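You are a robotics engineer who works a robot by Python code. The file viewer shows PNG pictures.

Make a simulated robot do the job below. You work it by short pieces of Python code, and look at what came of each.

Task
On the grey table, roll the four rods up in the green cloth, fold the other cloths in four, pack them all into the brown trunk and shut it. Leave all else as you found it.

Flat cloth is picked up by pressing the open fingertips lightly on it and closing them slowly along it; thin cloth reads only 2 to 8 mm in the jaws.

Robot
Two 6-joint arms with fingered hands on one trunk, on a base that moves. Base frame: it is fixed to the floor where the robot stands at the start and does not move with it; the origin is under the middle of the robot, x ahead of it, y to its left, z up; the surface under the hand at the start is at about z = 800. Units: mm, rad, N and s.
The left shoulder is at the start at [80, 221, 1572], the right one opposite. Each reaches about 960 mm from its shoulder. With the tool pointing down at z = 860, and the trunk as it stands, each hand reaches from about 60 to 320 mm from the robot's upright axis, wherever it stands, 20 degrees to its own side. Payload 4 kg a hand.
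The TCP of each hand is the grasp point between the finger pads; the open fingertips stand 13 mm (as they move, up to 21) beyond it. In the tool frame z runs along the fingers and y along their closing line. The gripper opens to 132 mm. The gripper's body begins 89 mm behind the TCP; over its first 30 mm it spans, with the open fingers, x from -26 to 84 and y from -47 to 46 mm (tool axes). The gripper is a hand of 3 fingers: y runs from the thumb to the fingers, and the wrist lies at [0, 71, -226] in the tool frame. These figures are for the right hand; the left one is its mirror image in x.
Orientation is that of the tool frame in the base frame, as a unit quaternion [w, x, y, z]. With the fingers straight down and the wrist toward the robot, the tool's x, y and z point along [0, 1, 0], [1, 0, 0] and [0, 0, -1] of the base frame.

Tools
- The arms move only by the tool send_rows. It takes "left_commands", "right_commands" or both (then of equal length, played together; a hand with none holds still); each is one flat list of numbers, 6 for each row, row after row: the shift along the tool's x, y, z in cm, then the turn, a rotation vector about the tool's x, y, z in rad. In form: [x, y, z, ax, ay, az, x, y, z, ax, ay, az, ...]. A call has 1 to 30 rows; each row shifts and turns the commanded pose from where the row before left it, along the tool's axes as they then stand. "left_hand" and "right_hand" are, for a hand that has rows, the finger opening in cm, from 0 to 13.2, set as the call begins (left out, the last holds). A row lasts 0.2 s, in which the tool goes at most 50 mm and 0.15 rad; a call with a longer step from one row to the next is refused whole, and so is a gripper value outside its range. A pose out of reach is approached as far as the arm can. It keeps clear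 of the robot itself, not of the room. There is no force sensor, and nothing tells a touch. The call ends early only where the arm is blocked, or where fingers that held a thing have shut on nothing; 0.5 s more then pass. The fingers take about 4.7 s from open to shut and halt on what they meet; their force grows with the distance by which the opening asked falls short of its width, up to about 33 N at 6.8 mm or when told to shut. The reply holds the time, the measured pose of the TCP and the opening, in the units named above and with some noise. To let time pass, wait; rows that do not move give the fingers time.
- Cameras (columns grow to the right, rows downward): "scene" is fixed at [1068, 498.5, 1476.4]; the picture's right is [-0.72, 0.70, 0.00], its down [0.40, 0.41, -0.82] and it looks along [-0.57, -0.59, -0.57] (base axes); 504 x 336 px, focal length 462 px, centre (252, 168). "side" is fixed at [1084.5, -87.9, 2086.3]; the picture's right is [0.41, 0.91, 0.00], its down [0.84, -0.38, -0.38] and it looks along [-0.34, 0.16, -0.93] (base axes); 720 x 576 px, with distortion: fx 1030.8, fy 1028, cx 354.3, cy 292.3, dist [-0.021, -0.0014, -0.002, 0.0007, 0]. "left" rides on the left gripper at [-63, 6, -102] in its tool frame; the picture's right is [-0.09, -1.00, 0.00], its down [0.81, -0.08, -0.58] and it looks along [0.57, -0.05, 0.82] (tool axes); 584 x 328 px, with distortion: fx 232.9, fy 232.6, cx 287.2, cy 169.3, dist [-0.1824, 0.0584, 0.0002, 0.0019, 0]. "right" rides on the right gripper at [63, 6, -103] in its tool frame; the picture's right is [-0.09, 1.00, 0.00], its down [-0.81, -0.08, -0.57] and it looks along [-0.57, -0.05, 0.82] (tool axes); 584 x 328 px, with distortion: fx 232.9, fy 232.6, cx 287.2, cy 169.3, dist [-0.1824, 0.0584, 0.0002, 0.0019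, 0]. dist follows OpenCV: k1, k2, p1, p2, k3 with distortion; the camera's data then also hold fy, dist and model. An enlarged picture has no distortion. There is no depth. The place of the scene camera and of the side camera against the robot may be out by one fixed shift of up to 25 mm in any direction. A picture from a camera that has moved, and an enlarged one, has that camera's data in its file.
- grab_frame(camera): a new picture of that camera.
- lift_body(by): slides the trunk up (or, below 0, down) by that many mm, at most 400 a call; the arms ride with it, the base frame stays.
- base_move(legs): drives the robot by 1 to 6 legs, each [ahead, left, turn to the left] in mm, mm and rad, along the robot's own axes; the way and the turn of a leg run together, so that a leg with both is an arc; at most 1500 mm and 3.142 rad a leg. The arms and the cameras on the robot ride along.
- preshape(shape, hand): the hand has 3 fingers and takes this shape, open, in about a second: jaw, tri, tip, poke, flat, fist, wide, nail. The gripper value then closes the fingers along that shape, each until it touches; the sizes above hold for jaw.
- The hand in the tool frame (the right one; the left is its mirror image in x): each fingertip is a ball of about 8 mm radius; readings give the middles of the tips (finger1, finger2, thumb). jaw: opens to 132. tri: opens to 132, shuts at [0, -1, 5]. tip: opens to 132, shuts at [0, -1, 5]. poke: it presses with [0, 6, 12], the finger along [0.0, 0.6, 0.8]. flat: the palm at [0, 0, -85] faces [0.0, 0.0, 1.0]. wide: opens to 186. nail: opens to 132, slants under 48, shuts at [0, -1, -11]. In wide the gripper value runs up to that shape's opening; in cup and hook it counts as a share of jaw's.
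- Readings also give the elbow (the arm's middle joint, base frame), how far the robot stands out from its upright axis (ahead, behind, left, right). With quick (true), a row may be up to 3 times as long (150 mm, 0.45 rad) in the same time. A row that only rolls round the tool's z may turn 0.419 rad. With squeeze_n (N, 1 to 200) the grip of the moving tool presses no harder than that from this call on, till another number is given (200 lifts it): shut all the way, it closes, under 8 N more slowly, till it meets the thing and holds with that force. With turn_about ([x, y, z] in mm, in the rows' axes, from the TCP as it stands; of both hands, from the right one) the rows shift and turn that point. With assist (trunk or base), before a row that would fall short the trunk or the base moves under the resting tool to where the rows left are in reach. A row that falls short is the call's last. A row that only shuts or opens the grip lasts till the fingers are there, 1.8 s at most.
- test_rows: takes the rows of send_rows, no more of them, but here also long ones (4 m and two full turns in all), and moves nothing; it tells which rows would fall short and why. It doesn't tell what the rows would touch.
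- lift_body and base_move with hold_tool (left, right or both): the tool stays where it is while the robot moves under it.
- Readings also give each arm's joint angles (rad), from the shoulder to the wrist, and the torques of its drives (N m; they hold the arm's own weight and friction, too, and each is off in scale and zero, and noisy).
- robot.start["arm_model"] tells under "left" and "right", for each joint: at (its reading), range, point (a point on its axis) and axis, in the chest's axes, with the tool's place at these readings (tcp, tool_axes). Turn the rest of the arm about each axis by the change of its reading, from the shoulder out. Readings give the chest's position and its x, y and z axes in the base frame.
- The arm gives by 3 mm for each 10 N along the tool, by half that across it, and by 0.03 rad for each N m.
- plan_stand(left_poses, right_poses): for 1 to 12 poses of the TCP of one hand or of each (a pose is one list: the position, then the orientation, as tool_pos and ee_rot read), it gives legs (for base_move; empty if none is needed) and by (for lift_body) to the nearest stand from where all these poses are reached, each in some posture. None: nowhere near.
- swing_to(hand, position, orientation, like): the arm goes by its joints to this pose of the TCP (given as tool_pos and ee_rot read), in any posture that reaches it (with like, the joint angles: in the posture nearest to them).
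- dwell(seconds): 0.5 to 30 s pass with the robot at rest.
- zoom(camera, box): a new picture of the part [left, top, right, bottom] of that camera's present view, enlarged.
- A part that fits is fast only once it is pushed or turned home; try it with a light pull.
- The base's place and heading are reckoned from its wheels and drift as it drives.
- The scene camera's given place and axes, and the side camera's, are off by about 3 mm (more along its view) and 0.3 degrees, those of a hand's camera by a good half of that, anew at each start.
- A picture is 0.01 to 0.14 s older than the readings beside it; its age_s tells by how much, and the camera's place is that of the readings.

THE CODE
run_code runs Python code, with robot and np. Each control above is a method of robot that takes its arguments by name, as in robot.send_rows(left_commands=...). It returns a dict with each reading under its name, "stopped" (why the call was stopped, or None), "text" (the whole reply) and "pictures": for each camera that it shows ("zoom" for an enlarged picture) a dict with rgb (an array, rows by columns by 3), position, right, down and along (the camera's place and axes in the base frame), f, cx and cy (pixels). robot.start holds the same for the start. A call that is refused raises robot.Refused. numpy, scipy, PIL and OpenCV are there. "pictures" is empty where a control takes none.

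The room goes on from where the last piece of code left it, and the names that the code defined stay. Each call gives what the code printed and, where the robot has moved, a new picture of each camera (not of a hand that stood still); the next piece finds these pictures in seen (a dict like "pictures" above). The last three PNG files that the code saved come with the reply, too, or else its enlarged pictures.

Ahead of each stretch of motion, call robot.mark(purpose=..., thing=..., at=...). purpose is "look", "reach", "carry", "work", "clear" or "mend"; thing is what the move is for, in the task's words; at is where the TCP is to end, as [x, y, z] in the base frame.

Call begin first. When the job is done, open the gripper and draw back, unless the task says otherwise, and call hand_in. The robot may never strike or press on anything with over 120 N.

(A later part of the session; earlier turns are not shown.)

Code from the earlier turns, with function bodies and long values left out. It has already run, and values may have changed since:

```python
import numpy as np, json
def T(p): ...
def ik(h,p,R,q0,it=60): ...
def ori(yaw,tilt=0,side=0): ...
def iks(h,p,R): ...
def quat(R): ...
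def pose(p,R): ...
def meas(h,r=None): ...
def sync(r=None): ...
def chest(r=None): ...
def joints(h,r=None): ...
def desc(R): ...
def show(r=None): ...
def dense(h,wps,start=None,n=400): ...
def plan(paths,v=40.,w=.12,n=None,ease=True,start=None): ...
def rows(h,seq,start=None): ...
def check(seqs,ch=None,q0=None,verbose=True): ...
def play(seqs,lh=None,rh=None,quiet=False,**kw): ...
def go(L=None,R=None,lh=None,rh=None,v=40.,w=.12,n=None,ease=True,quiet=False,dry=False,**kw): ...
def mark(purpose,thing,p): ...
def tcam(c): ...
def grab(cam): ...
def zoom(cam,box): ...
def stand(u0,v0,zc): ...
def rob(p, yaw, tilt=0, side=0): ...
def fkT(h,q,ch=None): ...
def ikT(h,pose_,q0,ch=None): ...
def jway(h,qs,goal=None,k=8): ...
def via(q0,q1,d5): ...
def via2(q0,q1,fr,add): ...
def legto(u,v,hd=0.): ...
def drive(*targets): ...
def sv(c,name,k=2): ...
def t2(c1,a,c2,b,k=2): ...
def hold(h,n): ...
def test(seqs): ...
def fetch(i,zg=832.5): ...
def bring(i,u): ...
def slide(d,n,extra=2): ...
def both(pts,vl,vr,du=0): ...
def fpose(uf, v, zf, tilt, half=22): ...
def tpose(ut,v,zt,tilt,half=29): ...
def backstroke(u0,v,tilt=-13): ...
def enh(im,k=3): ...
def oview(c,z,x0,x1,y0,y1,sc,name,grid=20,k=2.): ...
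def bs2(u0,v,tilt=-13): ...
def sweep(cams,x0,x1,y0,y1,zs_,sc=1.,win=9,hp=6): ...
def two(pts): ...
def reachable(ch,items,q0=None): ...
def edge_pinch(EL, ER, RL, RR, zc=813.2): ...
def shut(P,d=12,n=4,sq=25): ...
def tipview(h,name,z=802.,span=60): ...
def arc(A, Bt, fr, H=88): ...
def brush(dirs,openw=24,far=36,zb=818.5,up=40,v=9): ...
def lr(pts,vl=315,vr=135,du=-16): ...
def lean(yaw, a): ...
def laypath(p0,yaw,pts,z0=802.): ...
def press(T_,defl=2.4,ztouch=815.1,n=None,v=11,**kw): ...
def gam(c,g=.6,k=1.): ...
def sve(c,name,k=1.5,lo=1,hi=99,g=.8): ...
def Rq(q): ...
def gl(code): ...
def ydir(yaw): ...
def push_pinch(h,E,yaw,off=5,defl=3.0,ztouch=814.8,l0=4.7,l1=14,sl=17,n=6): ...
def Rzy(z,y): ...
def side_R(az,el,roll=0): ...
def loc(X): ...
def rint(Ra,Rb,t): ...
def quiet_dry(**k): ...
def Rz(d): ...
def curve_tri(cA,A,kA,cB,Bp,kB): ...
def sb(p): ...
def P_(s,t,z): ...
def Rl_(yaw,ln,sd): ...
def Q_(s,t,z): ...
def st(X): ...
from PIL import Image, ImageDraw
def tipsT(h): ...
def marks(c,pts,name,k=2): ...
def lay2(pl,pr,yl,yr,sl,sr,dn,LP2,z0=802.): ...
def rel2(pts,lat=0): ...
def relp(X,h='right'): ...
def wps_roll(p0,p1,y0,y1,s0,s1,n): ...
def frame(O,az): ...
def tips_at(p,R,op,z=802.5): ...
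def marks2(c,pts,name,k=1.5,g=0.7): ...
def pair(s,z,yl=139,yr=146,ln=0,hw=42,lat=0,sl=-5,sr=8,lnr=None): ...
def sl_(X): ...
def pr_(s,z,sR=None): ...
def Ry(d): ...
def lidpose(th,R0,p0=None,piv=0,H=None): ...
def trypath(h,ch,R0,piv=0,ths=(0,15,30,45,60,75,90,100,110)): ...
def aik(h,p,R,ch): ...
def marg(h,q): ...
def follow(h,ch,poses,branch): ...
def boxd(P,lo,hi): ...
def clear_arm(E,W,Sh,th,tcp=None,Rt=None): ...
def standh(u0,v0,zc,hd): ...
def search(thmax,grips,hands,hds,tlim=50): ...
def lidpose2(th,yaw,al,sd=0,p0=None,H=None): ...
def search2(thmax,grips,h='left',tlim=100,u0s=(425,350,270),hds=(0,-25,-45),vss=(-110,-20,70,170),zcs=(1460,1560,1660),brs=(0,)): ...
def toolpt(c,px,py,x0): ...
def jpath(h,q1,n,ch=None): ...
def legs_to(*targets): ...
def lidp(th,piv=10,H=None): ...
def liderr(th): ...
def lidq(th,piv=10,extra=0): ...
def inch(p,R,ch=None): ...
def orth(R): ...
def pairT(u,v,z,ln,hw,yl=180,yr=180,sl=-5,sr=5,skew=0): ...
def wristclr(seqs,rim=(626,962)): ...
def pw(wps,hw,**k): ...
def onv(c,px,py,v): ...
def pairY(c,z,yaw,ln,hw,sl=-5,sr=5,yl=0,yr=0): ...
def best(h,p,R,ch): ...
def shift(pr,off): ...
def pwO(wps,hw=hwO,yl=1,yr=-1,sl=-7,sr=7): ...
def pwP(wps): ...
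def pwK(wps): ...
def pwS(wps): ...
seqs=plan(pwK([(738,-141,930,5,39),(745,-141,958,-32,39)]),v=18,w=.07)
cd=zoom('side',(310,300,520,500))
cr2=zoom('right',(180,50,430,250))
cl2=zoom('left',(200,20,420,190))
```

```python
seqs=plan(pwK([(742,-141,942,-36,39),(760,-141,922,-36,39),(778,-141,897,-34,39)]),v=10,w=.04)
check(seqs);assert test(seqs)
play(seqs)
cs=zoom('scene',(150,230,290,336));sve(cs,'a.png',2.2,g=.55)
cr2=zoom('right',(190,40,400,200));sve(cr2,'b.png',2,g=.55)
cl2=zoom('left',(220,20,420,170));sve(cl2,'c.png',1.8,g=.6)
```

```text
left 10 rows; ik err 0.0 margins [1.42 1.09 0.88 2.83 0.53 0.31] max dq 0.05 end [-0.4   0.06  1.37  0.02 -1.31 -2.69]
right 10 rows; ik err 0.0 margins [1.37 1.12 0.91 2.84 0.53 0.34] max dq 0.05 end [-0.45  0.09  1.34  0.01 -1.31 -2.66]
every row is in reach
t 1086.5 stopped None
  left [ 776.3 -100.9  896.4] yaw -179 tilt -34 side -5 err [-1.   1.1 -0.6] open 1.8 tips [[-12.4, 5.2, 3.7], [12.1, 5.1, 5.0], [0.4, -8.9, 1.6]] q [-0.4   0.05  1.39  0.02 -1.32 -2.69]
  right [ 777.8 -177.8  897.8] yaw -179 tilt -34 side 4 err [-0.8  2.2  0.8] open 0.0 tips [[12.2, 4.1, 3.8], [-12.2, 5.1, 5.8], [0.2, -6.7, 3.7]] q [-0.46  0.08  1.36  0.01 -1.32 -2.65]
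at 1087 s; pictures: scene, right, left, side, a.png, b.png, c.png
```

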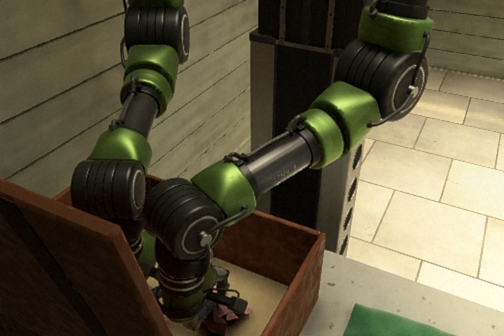

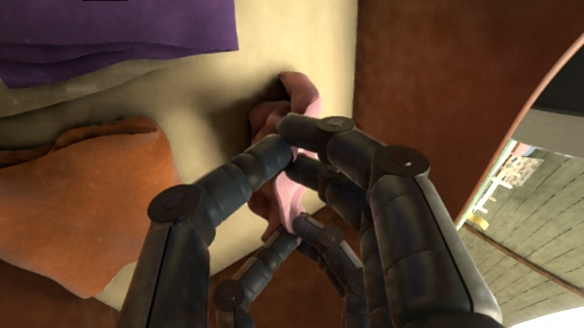

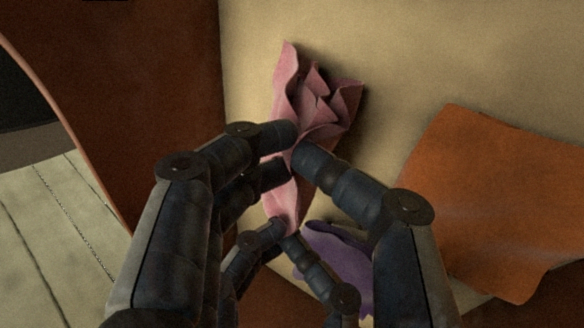

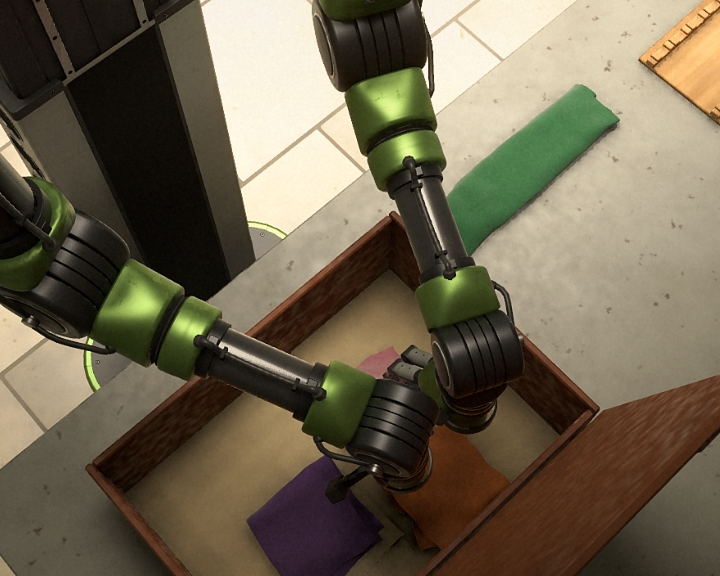

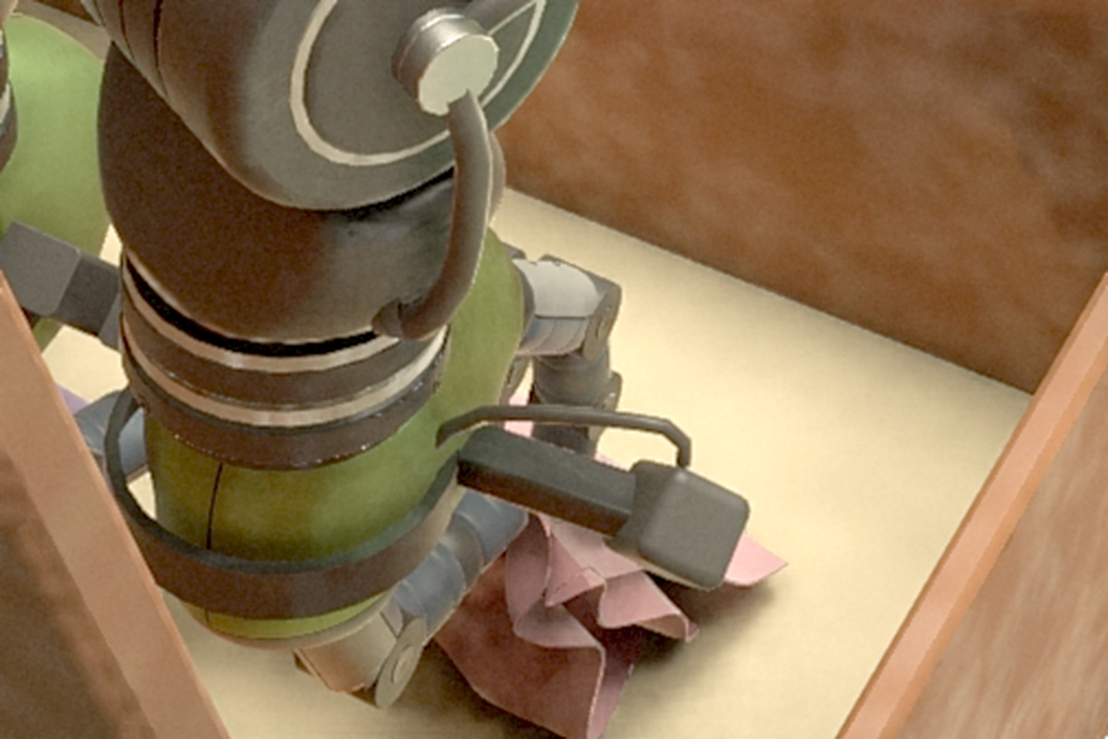

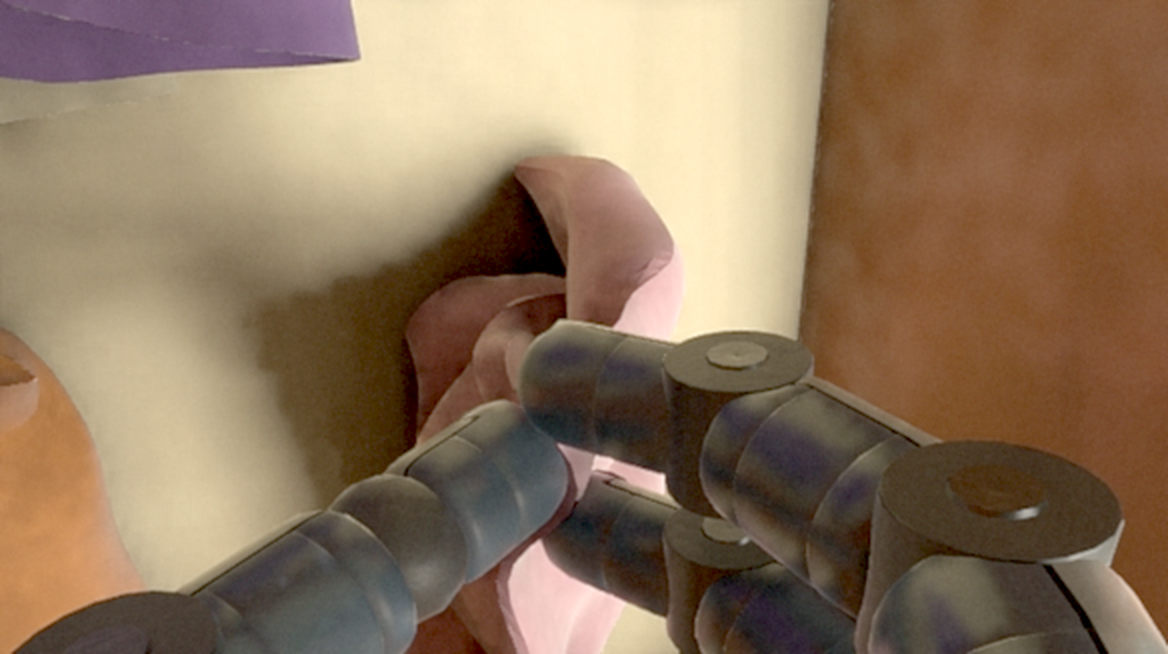

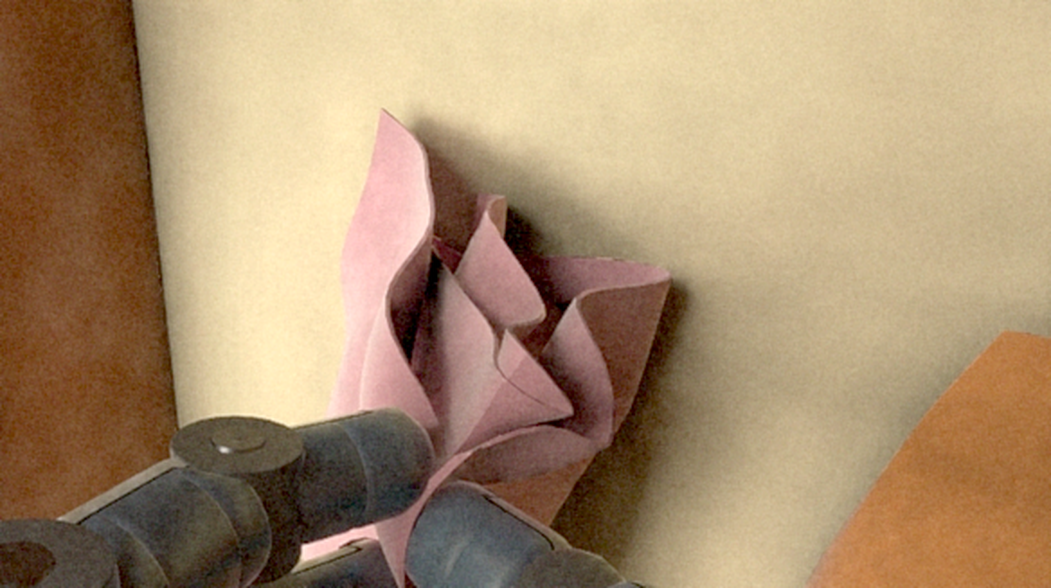

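```python
seqs=plan(pwK([(797,-141,886,-30,39),(812,-141,868,-25,39)]),v=8,w=.04)
check(seqs);assert test(seqs)
play(seqs)
cd=zoom('side',(290,300,470,450));sve(cd,'a.png',1.5,g=.55)
cr2=zoom('right',(210,40,420,200));sve(cr2,'b.png',2,g=.55)
cl2=zoom('left',(190,20,400,170));sve(cl2,'c.png',1.8,g=.6)
```

```text
left 8 rows; ik err 0.0 margins [1.46 1.22 1.2  2.8  0.7  0.31] max dq 0.04 end [-0.41  0.07  1.29 -0.06 -1.1  -2.67]
right 8 rows; ik err 0.0 margins [1.42 1.24 1.23 2.8  0.71 0.34] max dq 0.04 end [-0.45  0.1   1.26 -0.07 -1.1  -2.64]
every row is in reach
t 1088.6 stopped None
  left [ 810.6 -101.2  868. ] yaw -179 tilt -25 side -5 err [-0.7  0.8  0. ] open 1.8 tips [[-12.4, 5.2, 3.7], [12.1, 5.1, 5.0], [0.4, -8.9, 1.6]] q [-0.4   0.06  1.31 -0.05 -1.11 -2.67]
  right [ 812.3 -177.7  869.2] yaw -179 tilt -25 side 4 err [-0.3  2.3  1.2] open 0.0 tips [[12.2, 4.1, 3.8], [-12.2, 5.1, 5.8], [0.2, -6.7, 3.7]] q [-0.46  0.09  1.28 -0.07 -1.11 -2.62]
at 1089 s; pictures: scene, right, left, side, a.png, b.png, c.png
```

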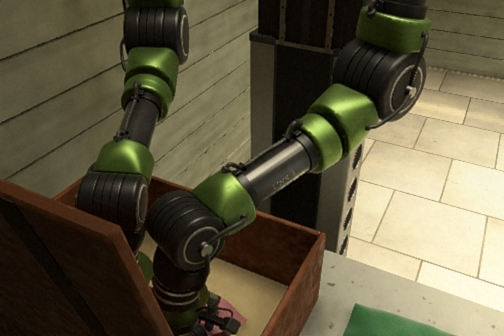

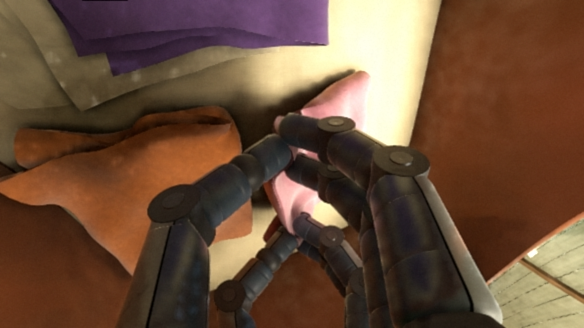

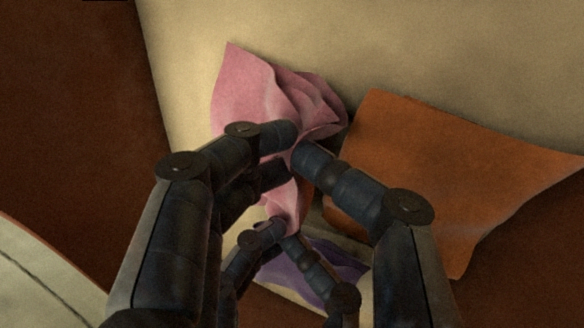

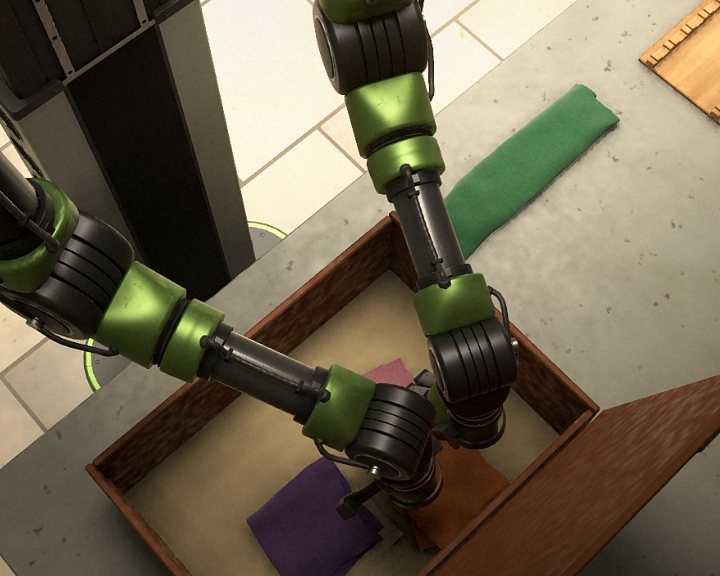

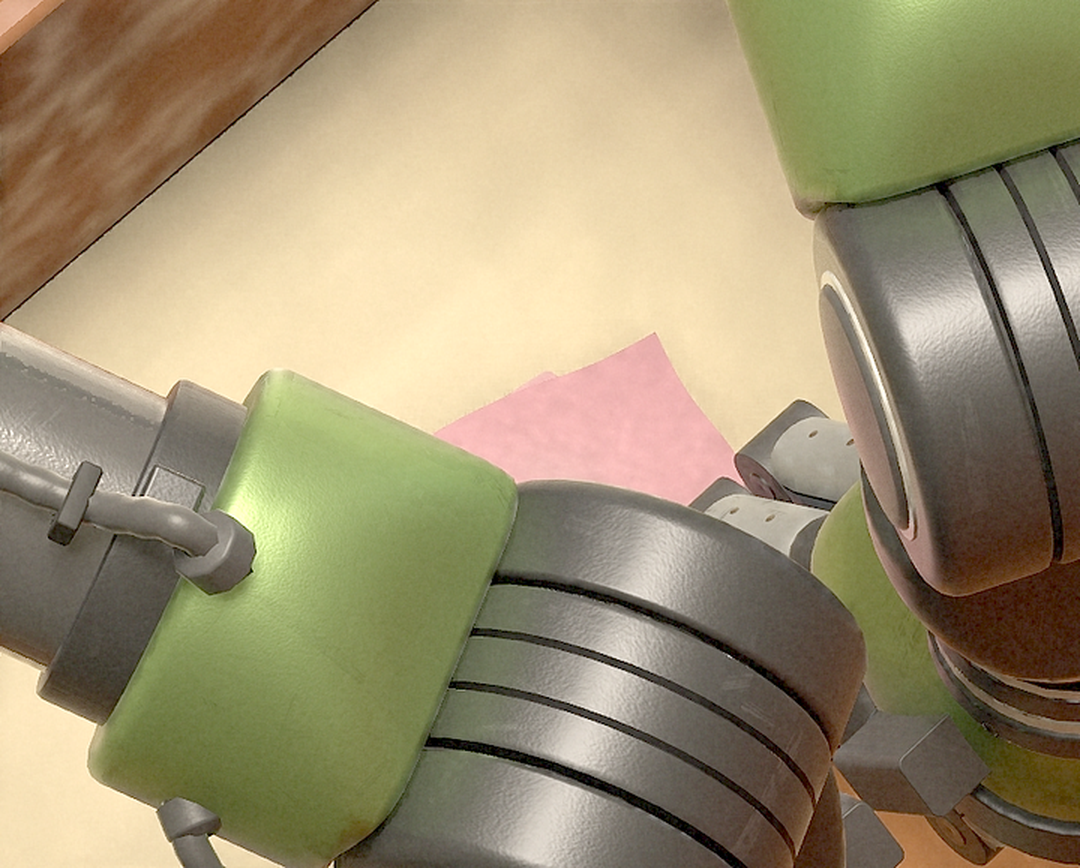

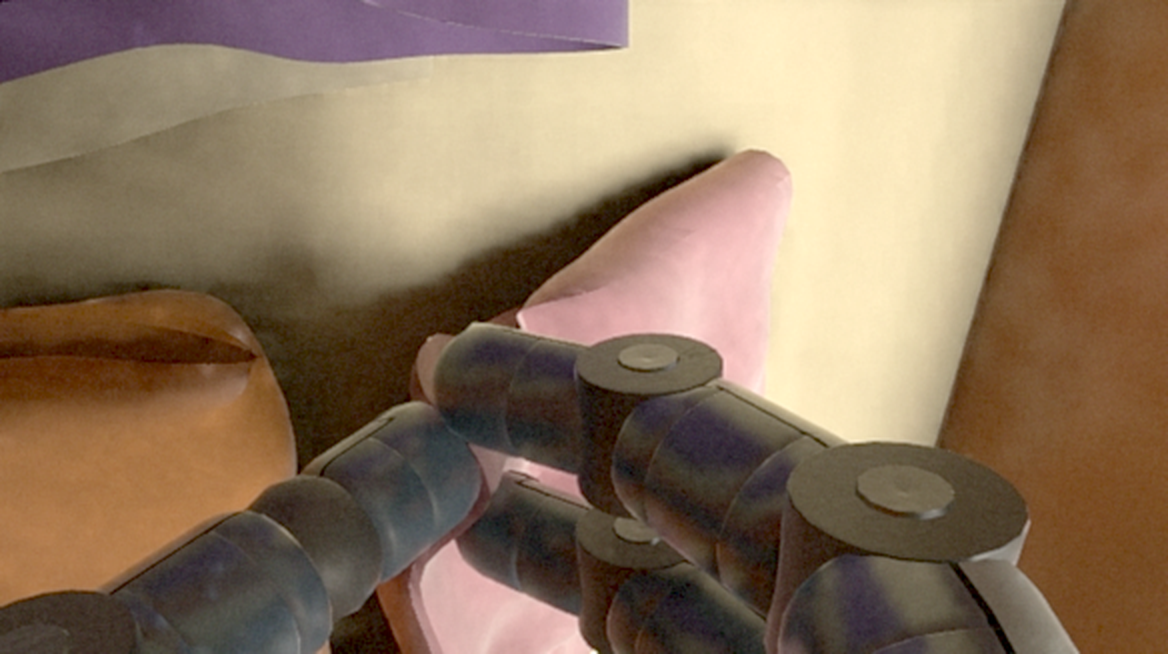

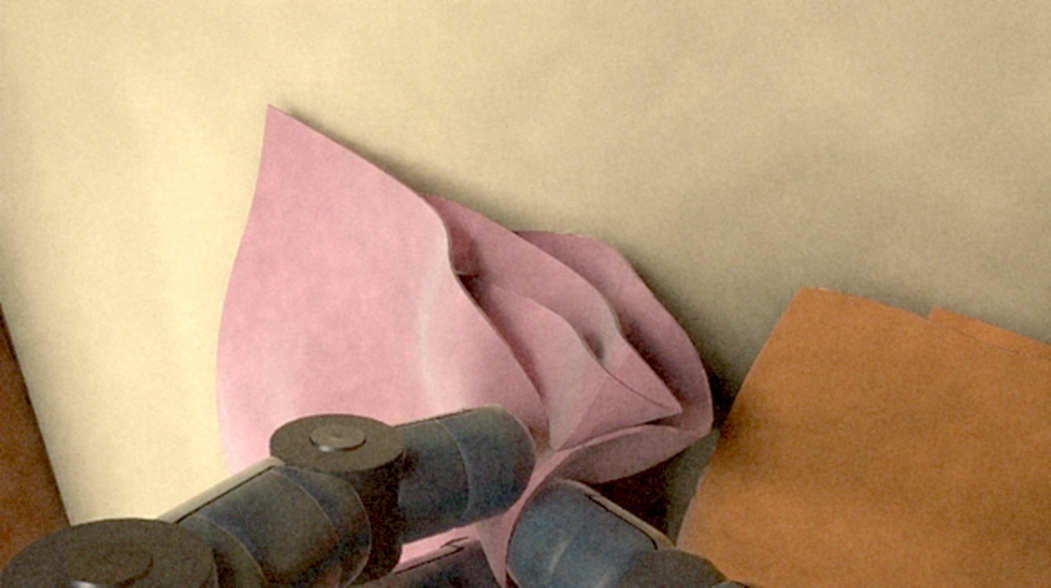

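```python
seqs=plan(pwK([(815,-141,852,-17,39),(815,-141,838,-9,39)]),v=8,w=.045)
check(seqs);assert test(seqs)
play(seqs,quiet=True)
mark('clear','pink cloth',(835,-141,880))
seqs=plan(pwK([(822,-141,843,-3,39)]),n=5,ease=False)
play(seqs,lh=22,rh=22)
cd=zoom('side',(300,320,500,490));sve(cd,'a.png',1.5,g=.55)
cr2=zoom('right',(210,40,480,250));sve(cr2,'b.png',2,g=.55)
cl2=zoom('left',(120,30,400,250));sve(cl2,'c.png',2,g=.6)
```

```text
left 9 rows; ik err 0.0 margins [1.38 1.1  1.23 2.58 0.92 0.34] max dq 0.04 end [-0.49 -0.05  1.34 -0.28 -0.8  -2.46]
right 9 rows; ik err 0.0 margins [1.34 1.13 1.23 2.56 0.92 0.37] max dq 0.04 end [-0.53 -0.02  1.31 -0.3  -0.81 -2.42]
every row is in reach
t 1092.6 stopped None
  left [ 820.5 -100.1  843.1] yaw -178 tilt -3 side -4 err [-0.8  1.9  0.1] open 23.0 tips [[-11.5, 19.0, 4.9], [12.1, 19.9, 5.2], [0.5, -20.3, 4.7]] q [-0.52 -0.1   1.4  -0.4  -0.74 -2.35]
  right [ 821.8 -177.7  843.5] yaw -180 tilt -3 side 4 err [-0.9  2.2  0.5] open 21.5 tips [[12.2, 19.6, 4.5], [-12.1, 18.4, 5.2], [0.4, -20.5, 4.0]] q [-0.57 -0.07  1.37 -0.43 -0.76 -2.31]
at 1093 s; pictures: scene, right, left, side, a.png, b.png, c.png
```

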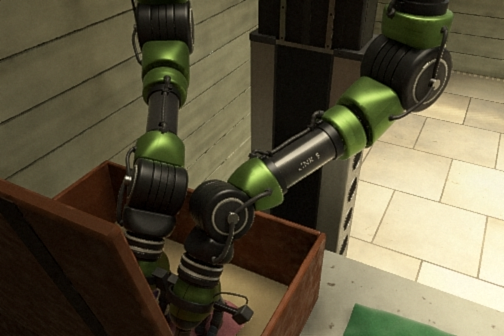

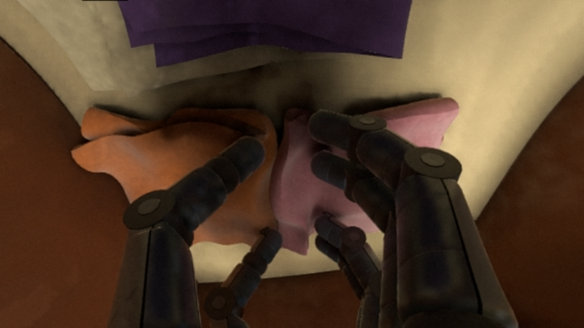

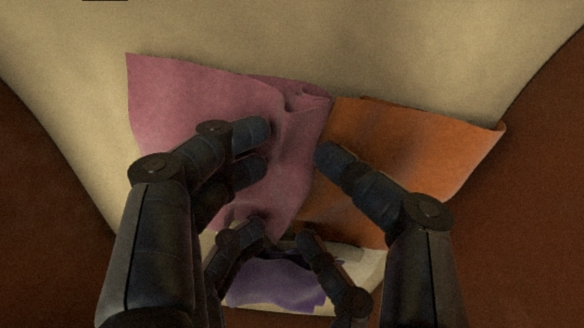

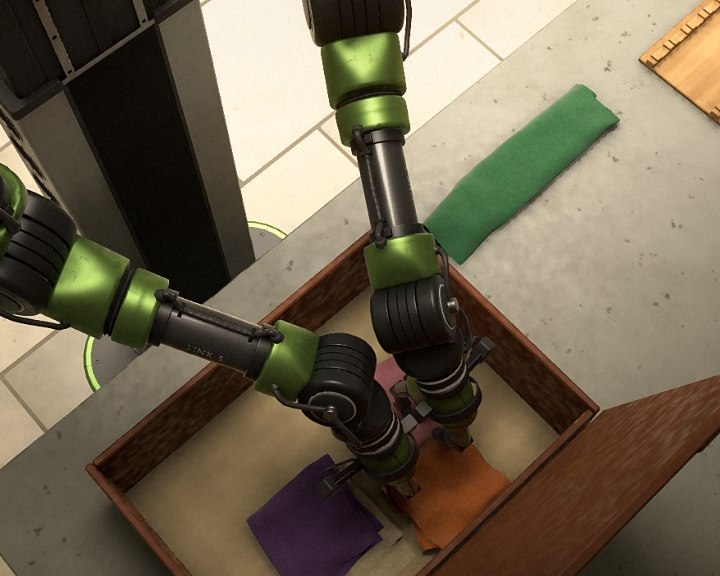

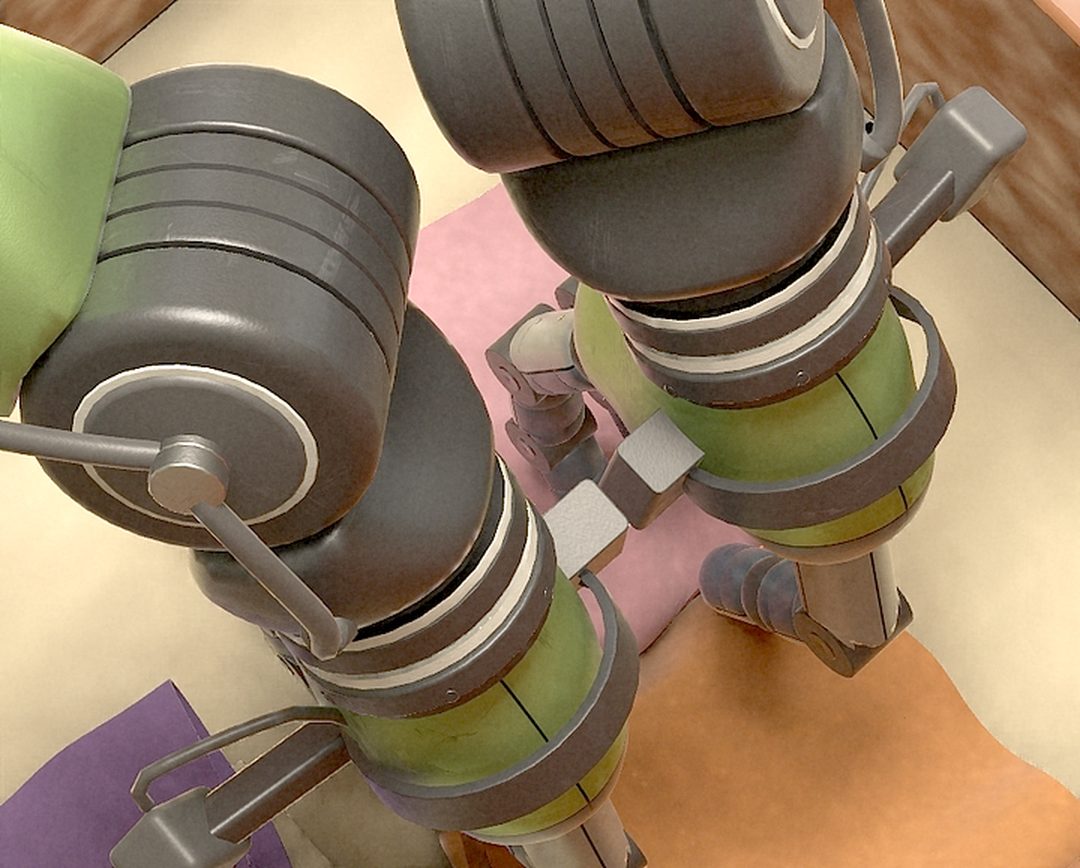

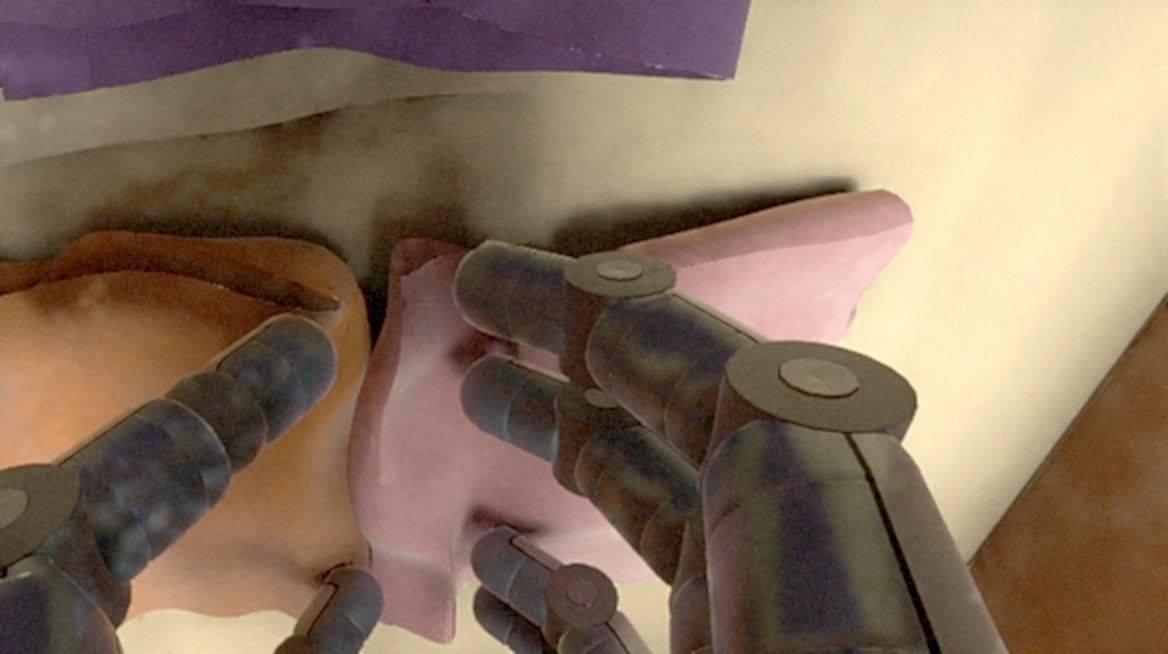

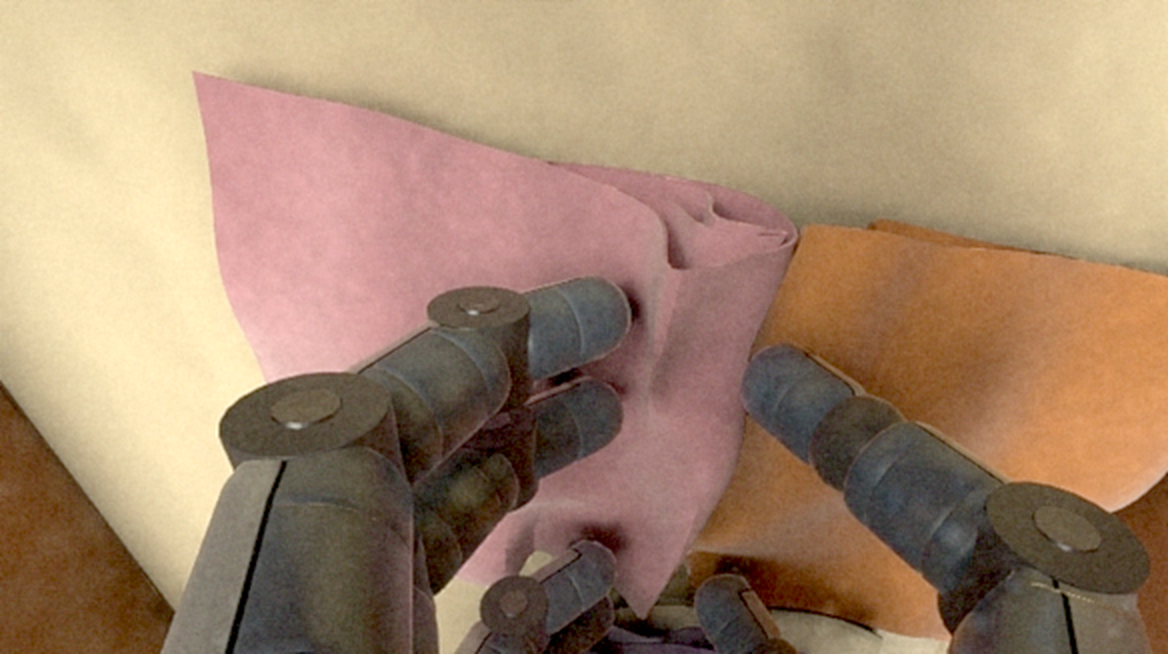

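```python
seqs=plan(pwK([(822,-141,870,0,40),(815,-141,950,4,44)]),v=25,w=.06)
check(seqs);assert test(seqs)
play(seqs)
cr2=zoom('right',(240,40,460,230));sve(cr2,'b.png',2,g=.6)
cl2=zoom('left',(130,10,360,200));sve(cl2,'c.png',2,g=.7)
cd=zoom('side',(300,320,500,490));sve(cd,'a.png',1.5,g=.55)
```

```text
left 7 rows; ik err 0.0 margins [1.31 0.92 0.75 2.42 1.08 0.62] max dq 0.08 end [-0.56 -0.24  1.81 -0.44 -0.92 -2.38]
right 7 rows; ik err 0.0 margins [1.26 0.94 0.78 2.4  1.07 0.65] max dq 0.09 end [-0.61 -0.21  1.79 -0.46 -0.94 -2.35]
every row is in reach
t 1094.6 stopped None
  left [813.8 -95.1 949.8] yaw -178 tilt 4 side -4 err [-0.4  1.9 -0.2] open 23.0 tips [[-11.5, 19.0, 4.9], [12.1, 19.9, 5.2], [0.5, -20.3, 4.7]] q [-0.56 -0.25  1.83 -0.43 -0.92 -2.39]
  right [ 814.7 -182.9  950.5] yaw -180 tilt 4 side 4 err [-1.   2.1  0.5] open 21.5 tips [[12.2, 19.6, 4.5], [-12.1, 18.4, 5.2], [0.1, -19.9, 3.8]] q [-0.62 -0.22  1.8  -0.46 -0.95 -2.35]
at 1095 s; pictures: scene, right, left, side, b.png, c.png, a.png
```

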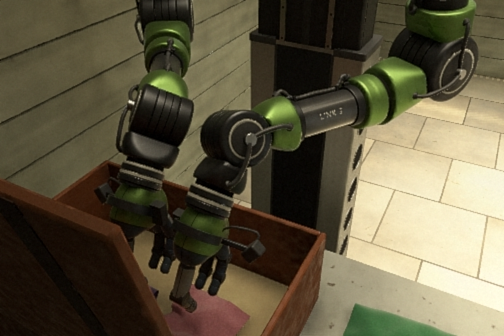

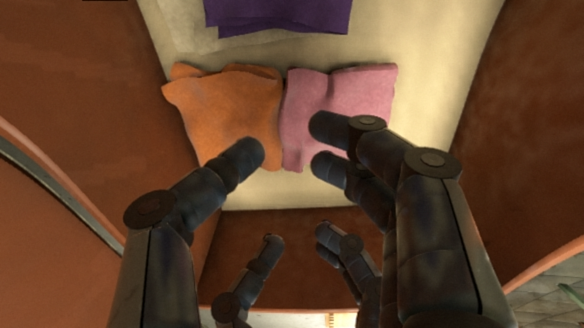

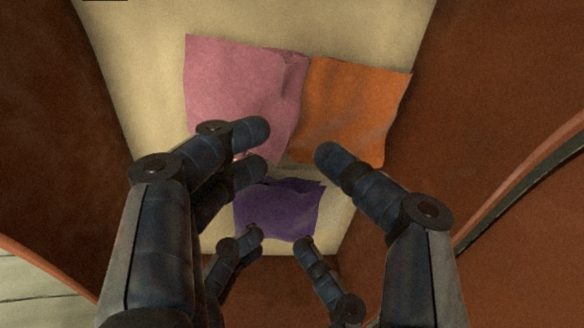

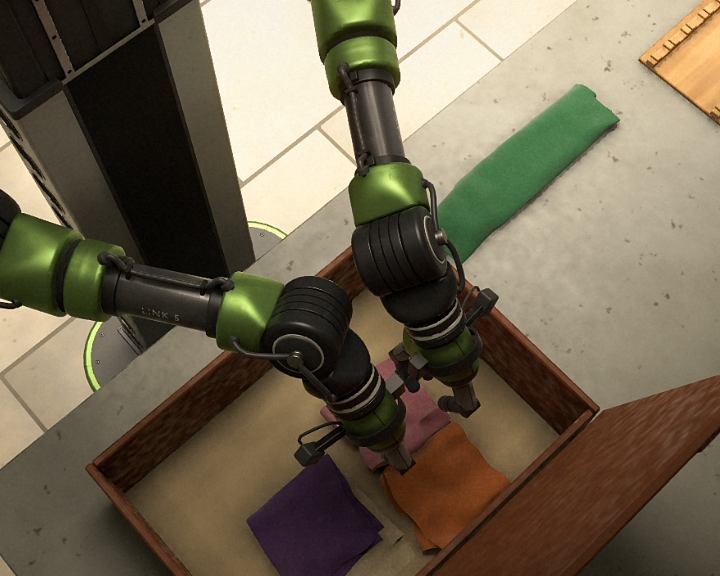

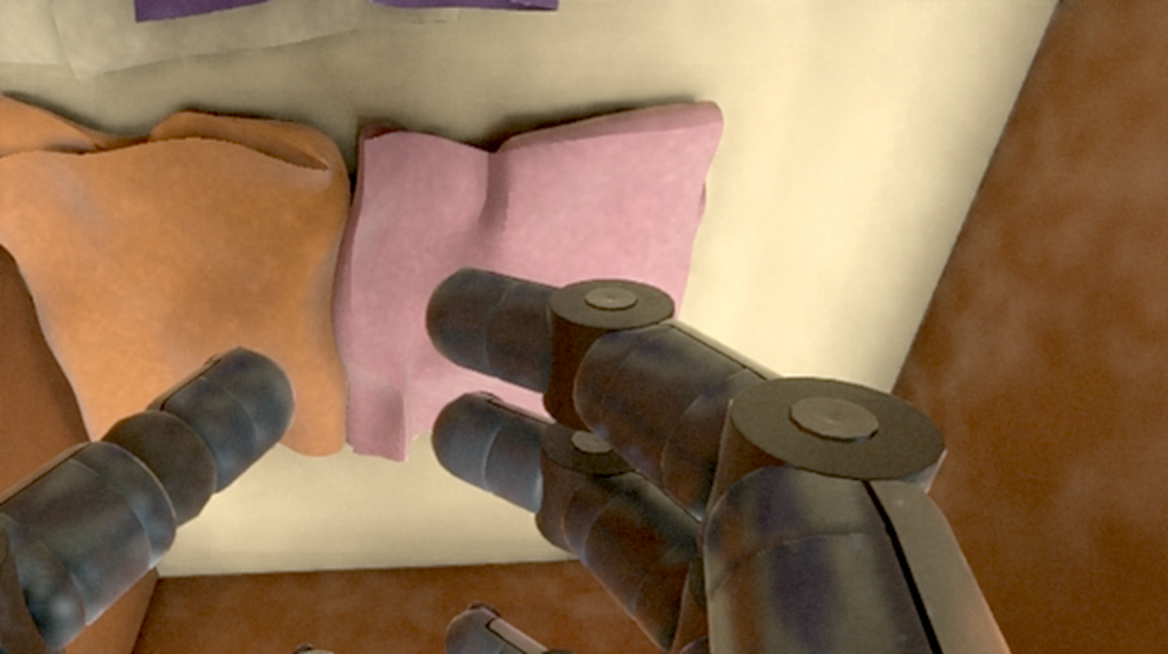

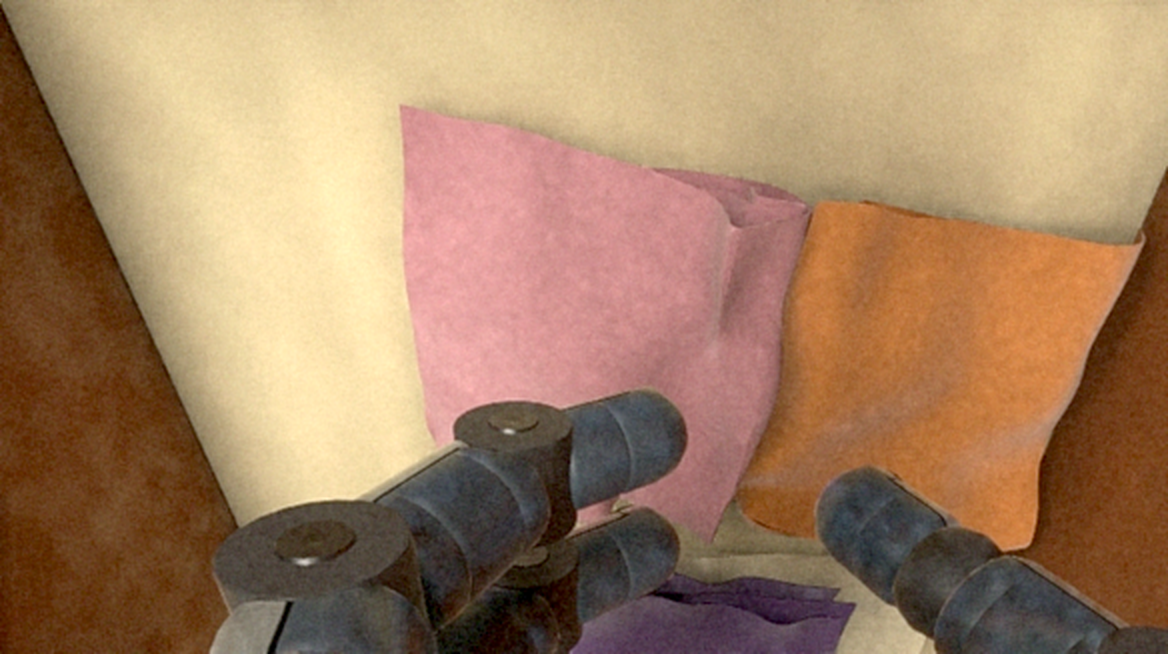

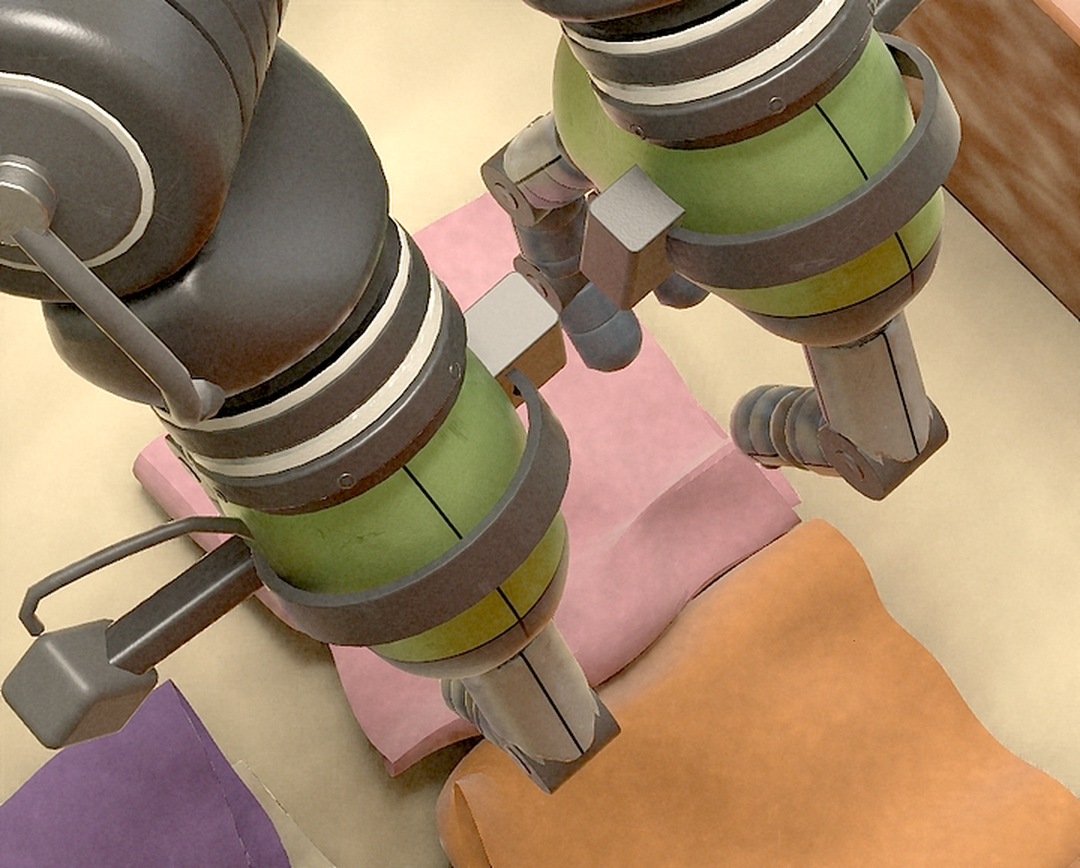

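```python
mark('reach','green roll',(637,250,816))
W=[pairY((770,-150),1010,180,2,58,-1,1),pairY((660,-157),1030,180,0,68,0,0)]
seqs=plan({'left':[w[0] for w in W],'right':[w[1] for w in W]},v=40,w=.1)
check(seqs);assert test(seqs)
play(seqs,lh=100,rh=100,quiet=True)
r=robot.base_move(legs=legs_to((402,245,0)));sync(r);print(r['stopped'],r['robot x, y, heading']);show(r);print(chest()[0].round(0))
cr=grab('right');cl=grab('left')
oview(cr,815,540,740,30,470,2.4,'a.png',k=0);oview(cl,815,540,740,30,470,2.4,'b.png',k=0)
```

```text
left 7 rows; ik err 0.0 margins [0.9  0.64 0.31 2.29 0.67 0.55] max dq 0.10 end [-0.96 -0.52  2.26 -0.57 -1.34 -2.17]
right 7 rows; ik err 0.0 margins [0.93 0.61 0.29 2.29 0.68 0.58] max dq 0.11 end [-0.94 -0.54  2.27 -0.57 -1.32 -2.17]
every row is in reach
None [301.0, 361.0, 0.306]
t 1099.3 stopped None
  left [ 657.1  310.5 1029.9] yaw 179 tilt -0 side -0 err [0. 0. 0.] open 99.8 tips [[-11.0, 57.7, 4.6], [12.2, 57.8, 4.6], [-0.2, -59.0, 4.2]] q [-0.97 -0.53  2.27 -0.57 -1.33 -2.15]
  right [ 655.8  173.7 1031.3] yaw 180 tilt 0 side 0 err [0. 0. 0.] open 100.0 tips [[12.0, 57.0, 5.6], [-12.1, 57.6, 5.1], [0.1, -59.1, 4.2]] q [-0.97 -0.55  2.28 -0.58 -1.34 -2.15]
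[ 402.  244. 1579.]
at 1099 s; pictures: scene, right, left, side, a.png, b.png
```

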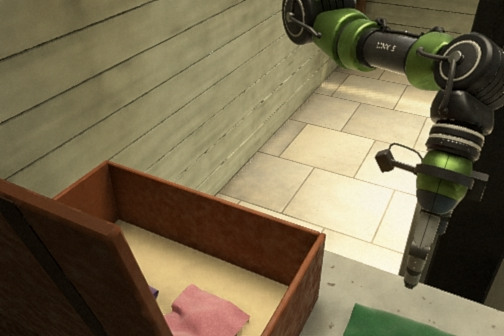

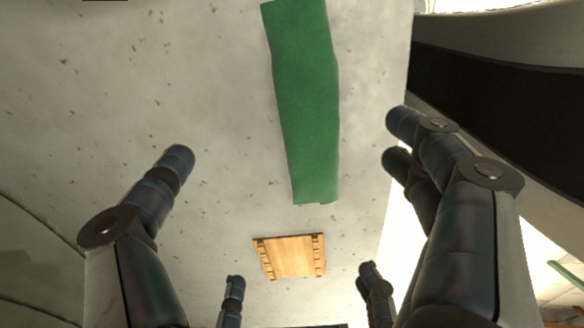

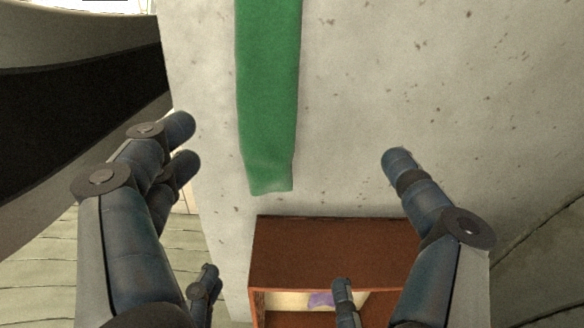

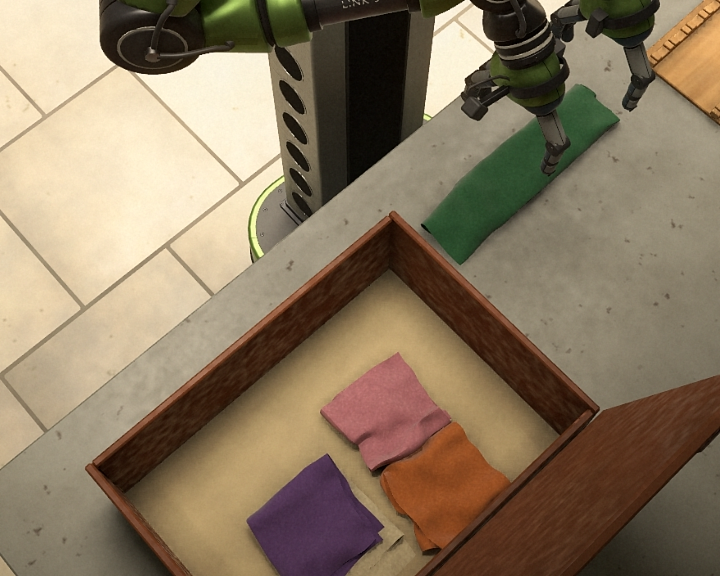

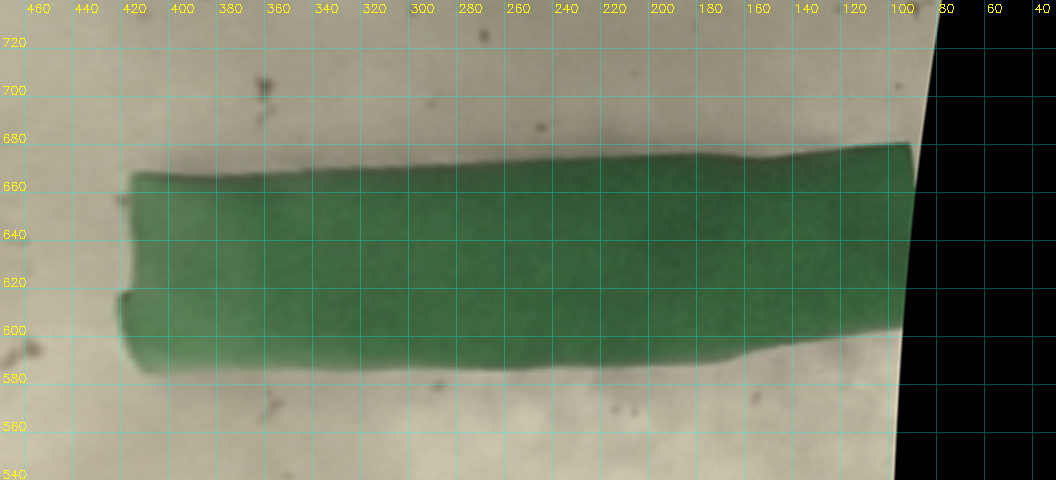

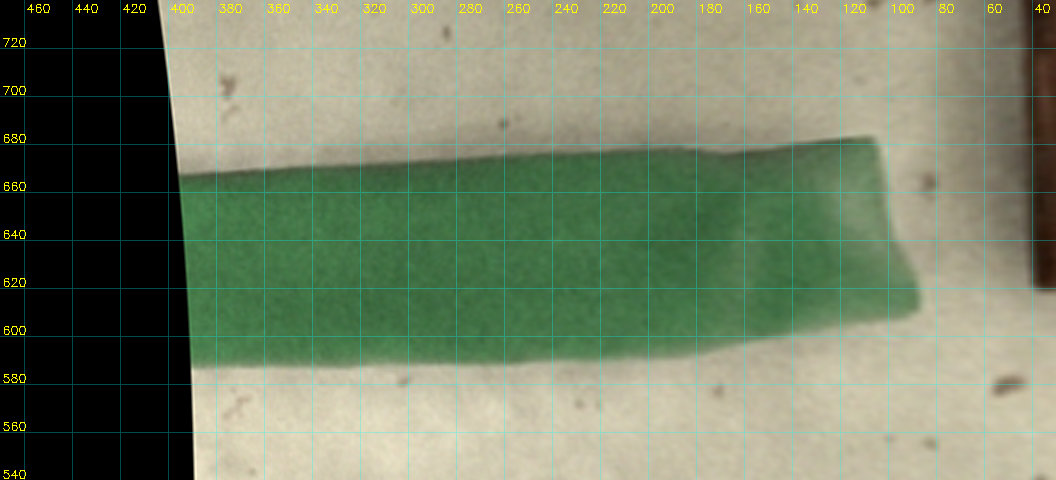

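```python
import inspect
show()
```

```text
t 1099.3 stopped None
  left [ 657.1  310.5 1029.9] yaw 179 tilt -0 side -0 err [0. 0. 0.] open 99.8 tips [[-11.0, 57.7, 4.6], [12.2, 57.8, 4.6], [-0.2, -59.0, 4.2]] q [-0.97 -0.53  2.27 -0.57 -1.33 -2.15]
  right [ 655.8  173.7 1031.3] yaw 180 tilt 0 side 0 err [0. 0. 0.] open 100.0 tips [[12.0, 57.0, 5.6], [-12.1, 57.6, 5.1], [0.1, -59.1, 4.2]] q [-0.97 -0.55  2.28 -0.58 -1.34 -2.15]
at 1099 s; pictures: none, as the robot has not moved
```

```python
cs=grab('scene');cd=grab('side');cl=grab('left');cr=grab('right')
sv(cs,'a.png',2.2);sv(cd,'b.png',1.5)
im=np.vstack([cl['rgb'],cr['rgb']]);Image.fromarray(im).resize((1168,1312),Image.LANCZOS).save('c.png')
```

```text
at 1099 s; pictures: a.png, b.png, c.png
```

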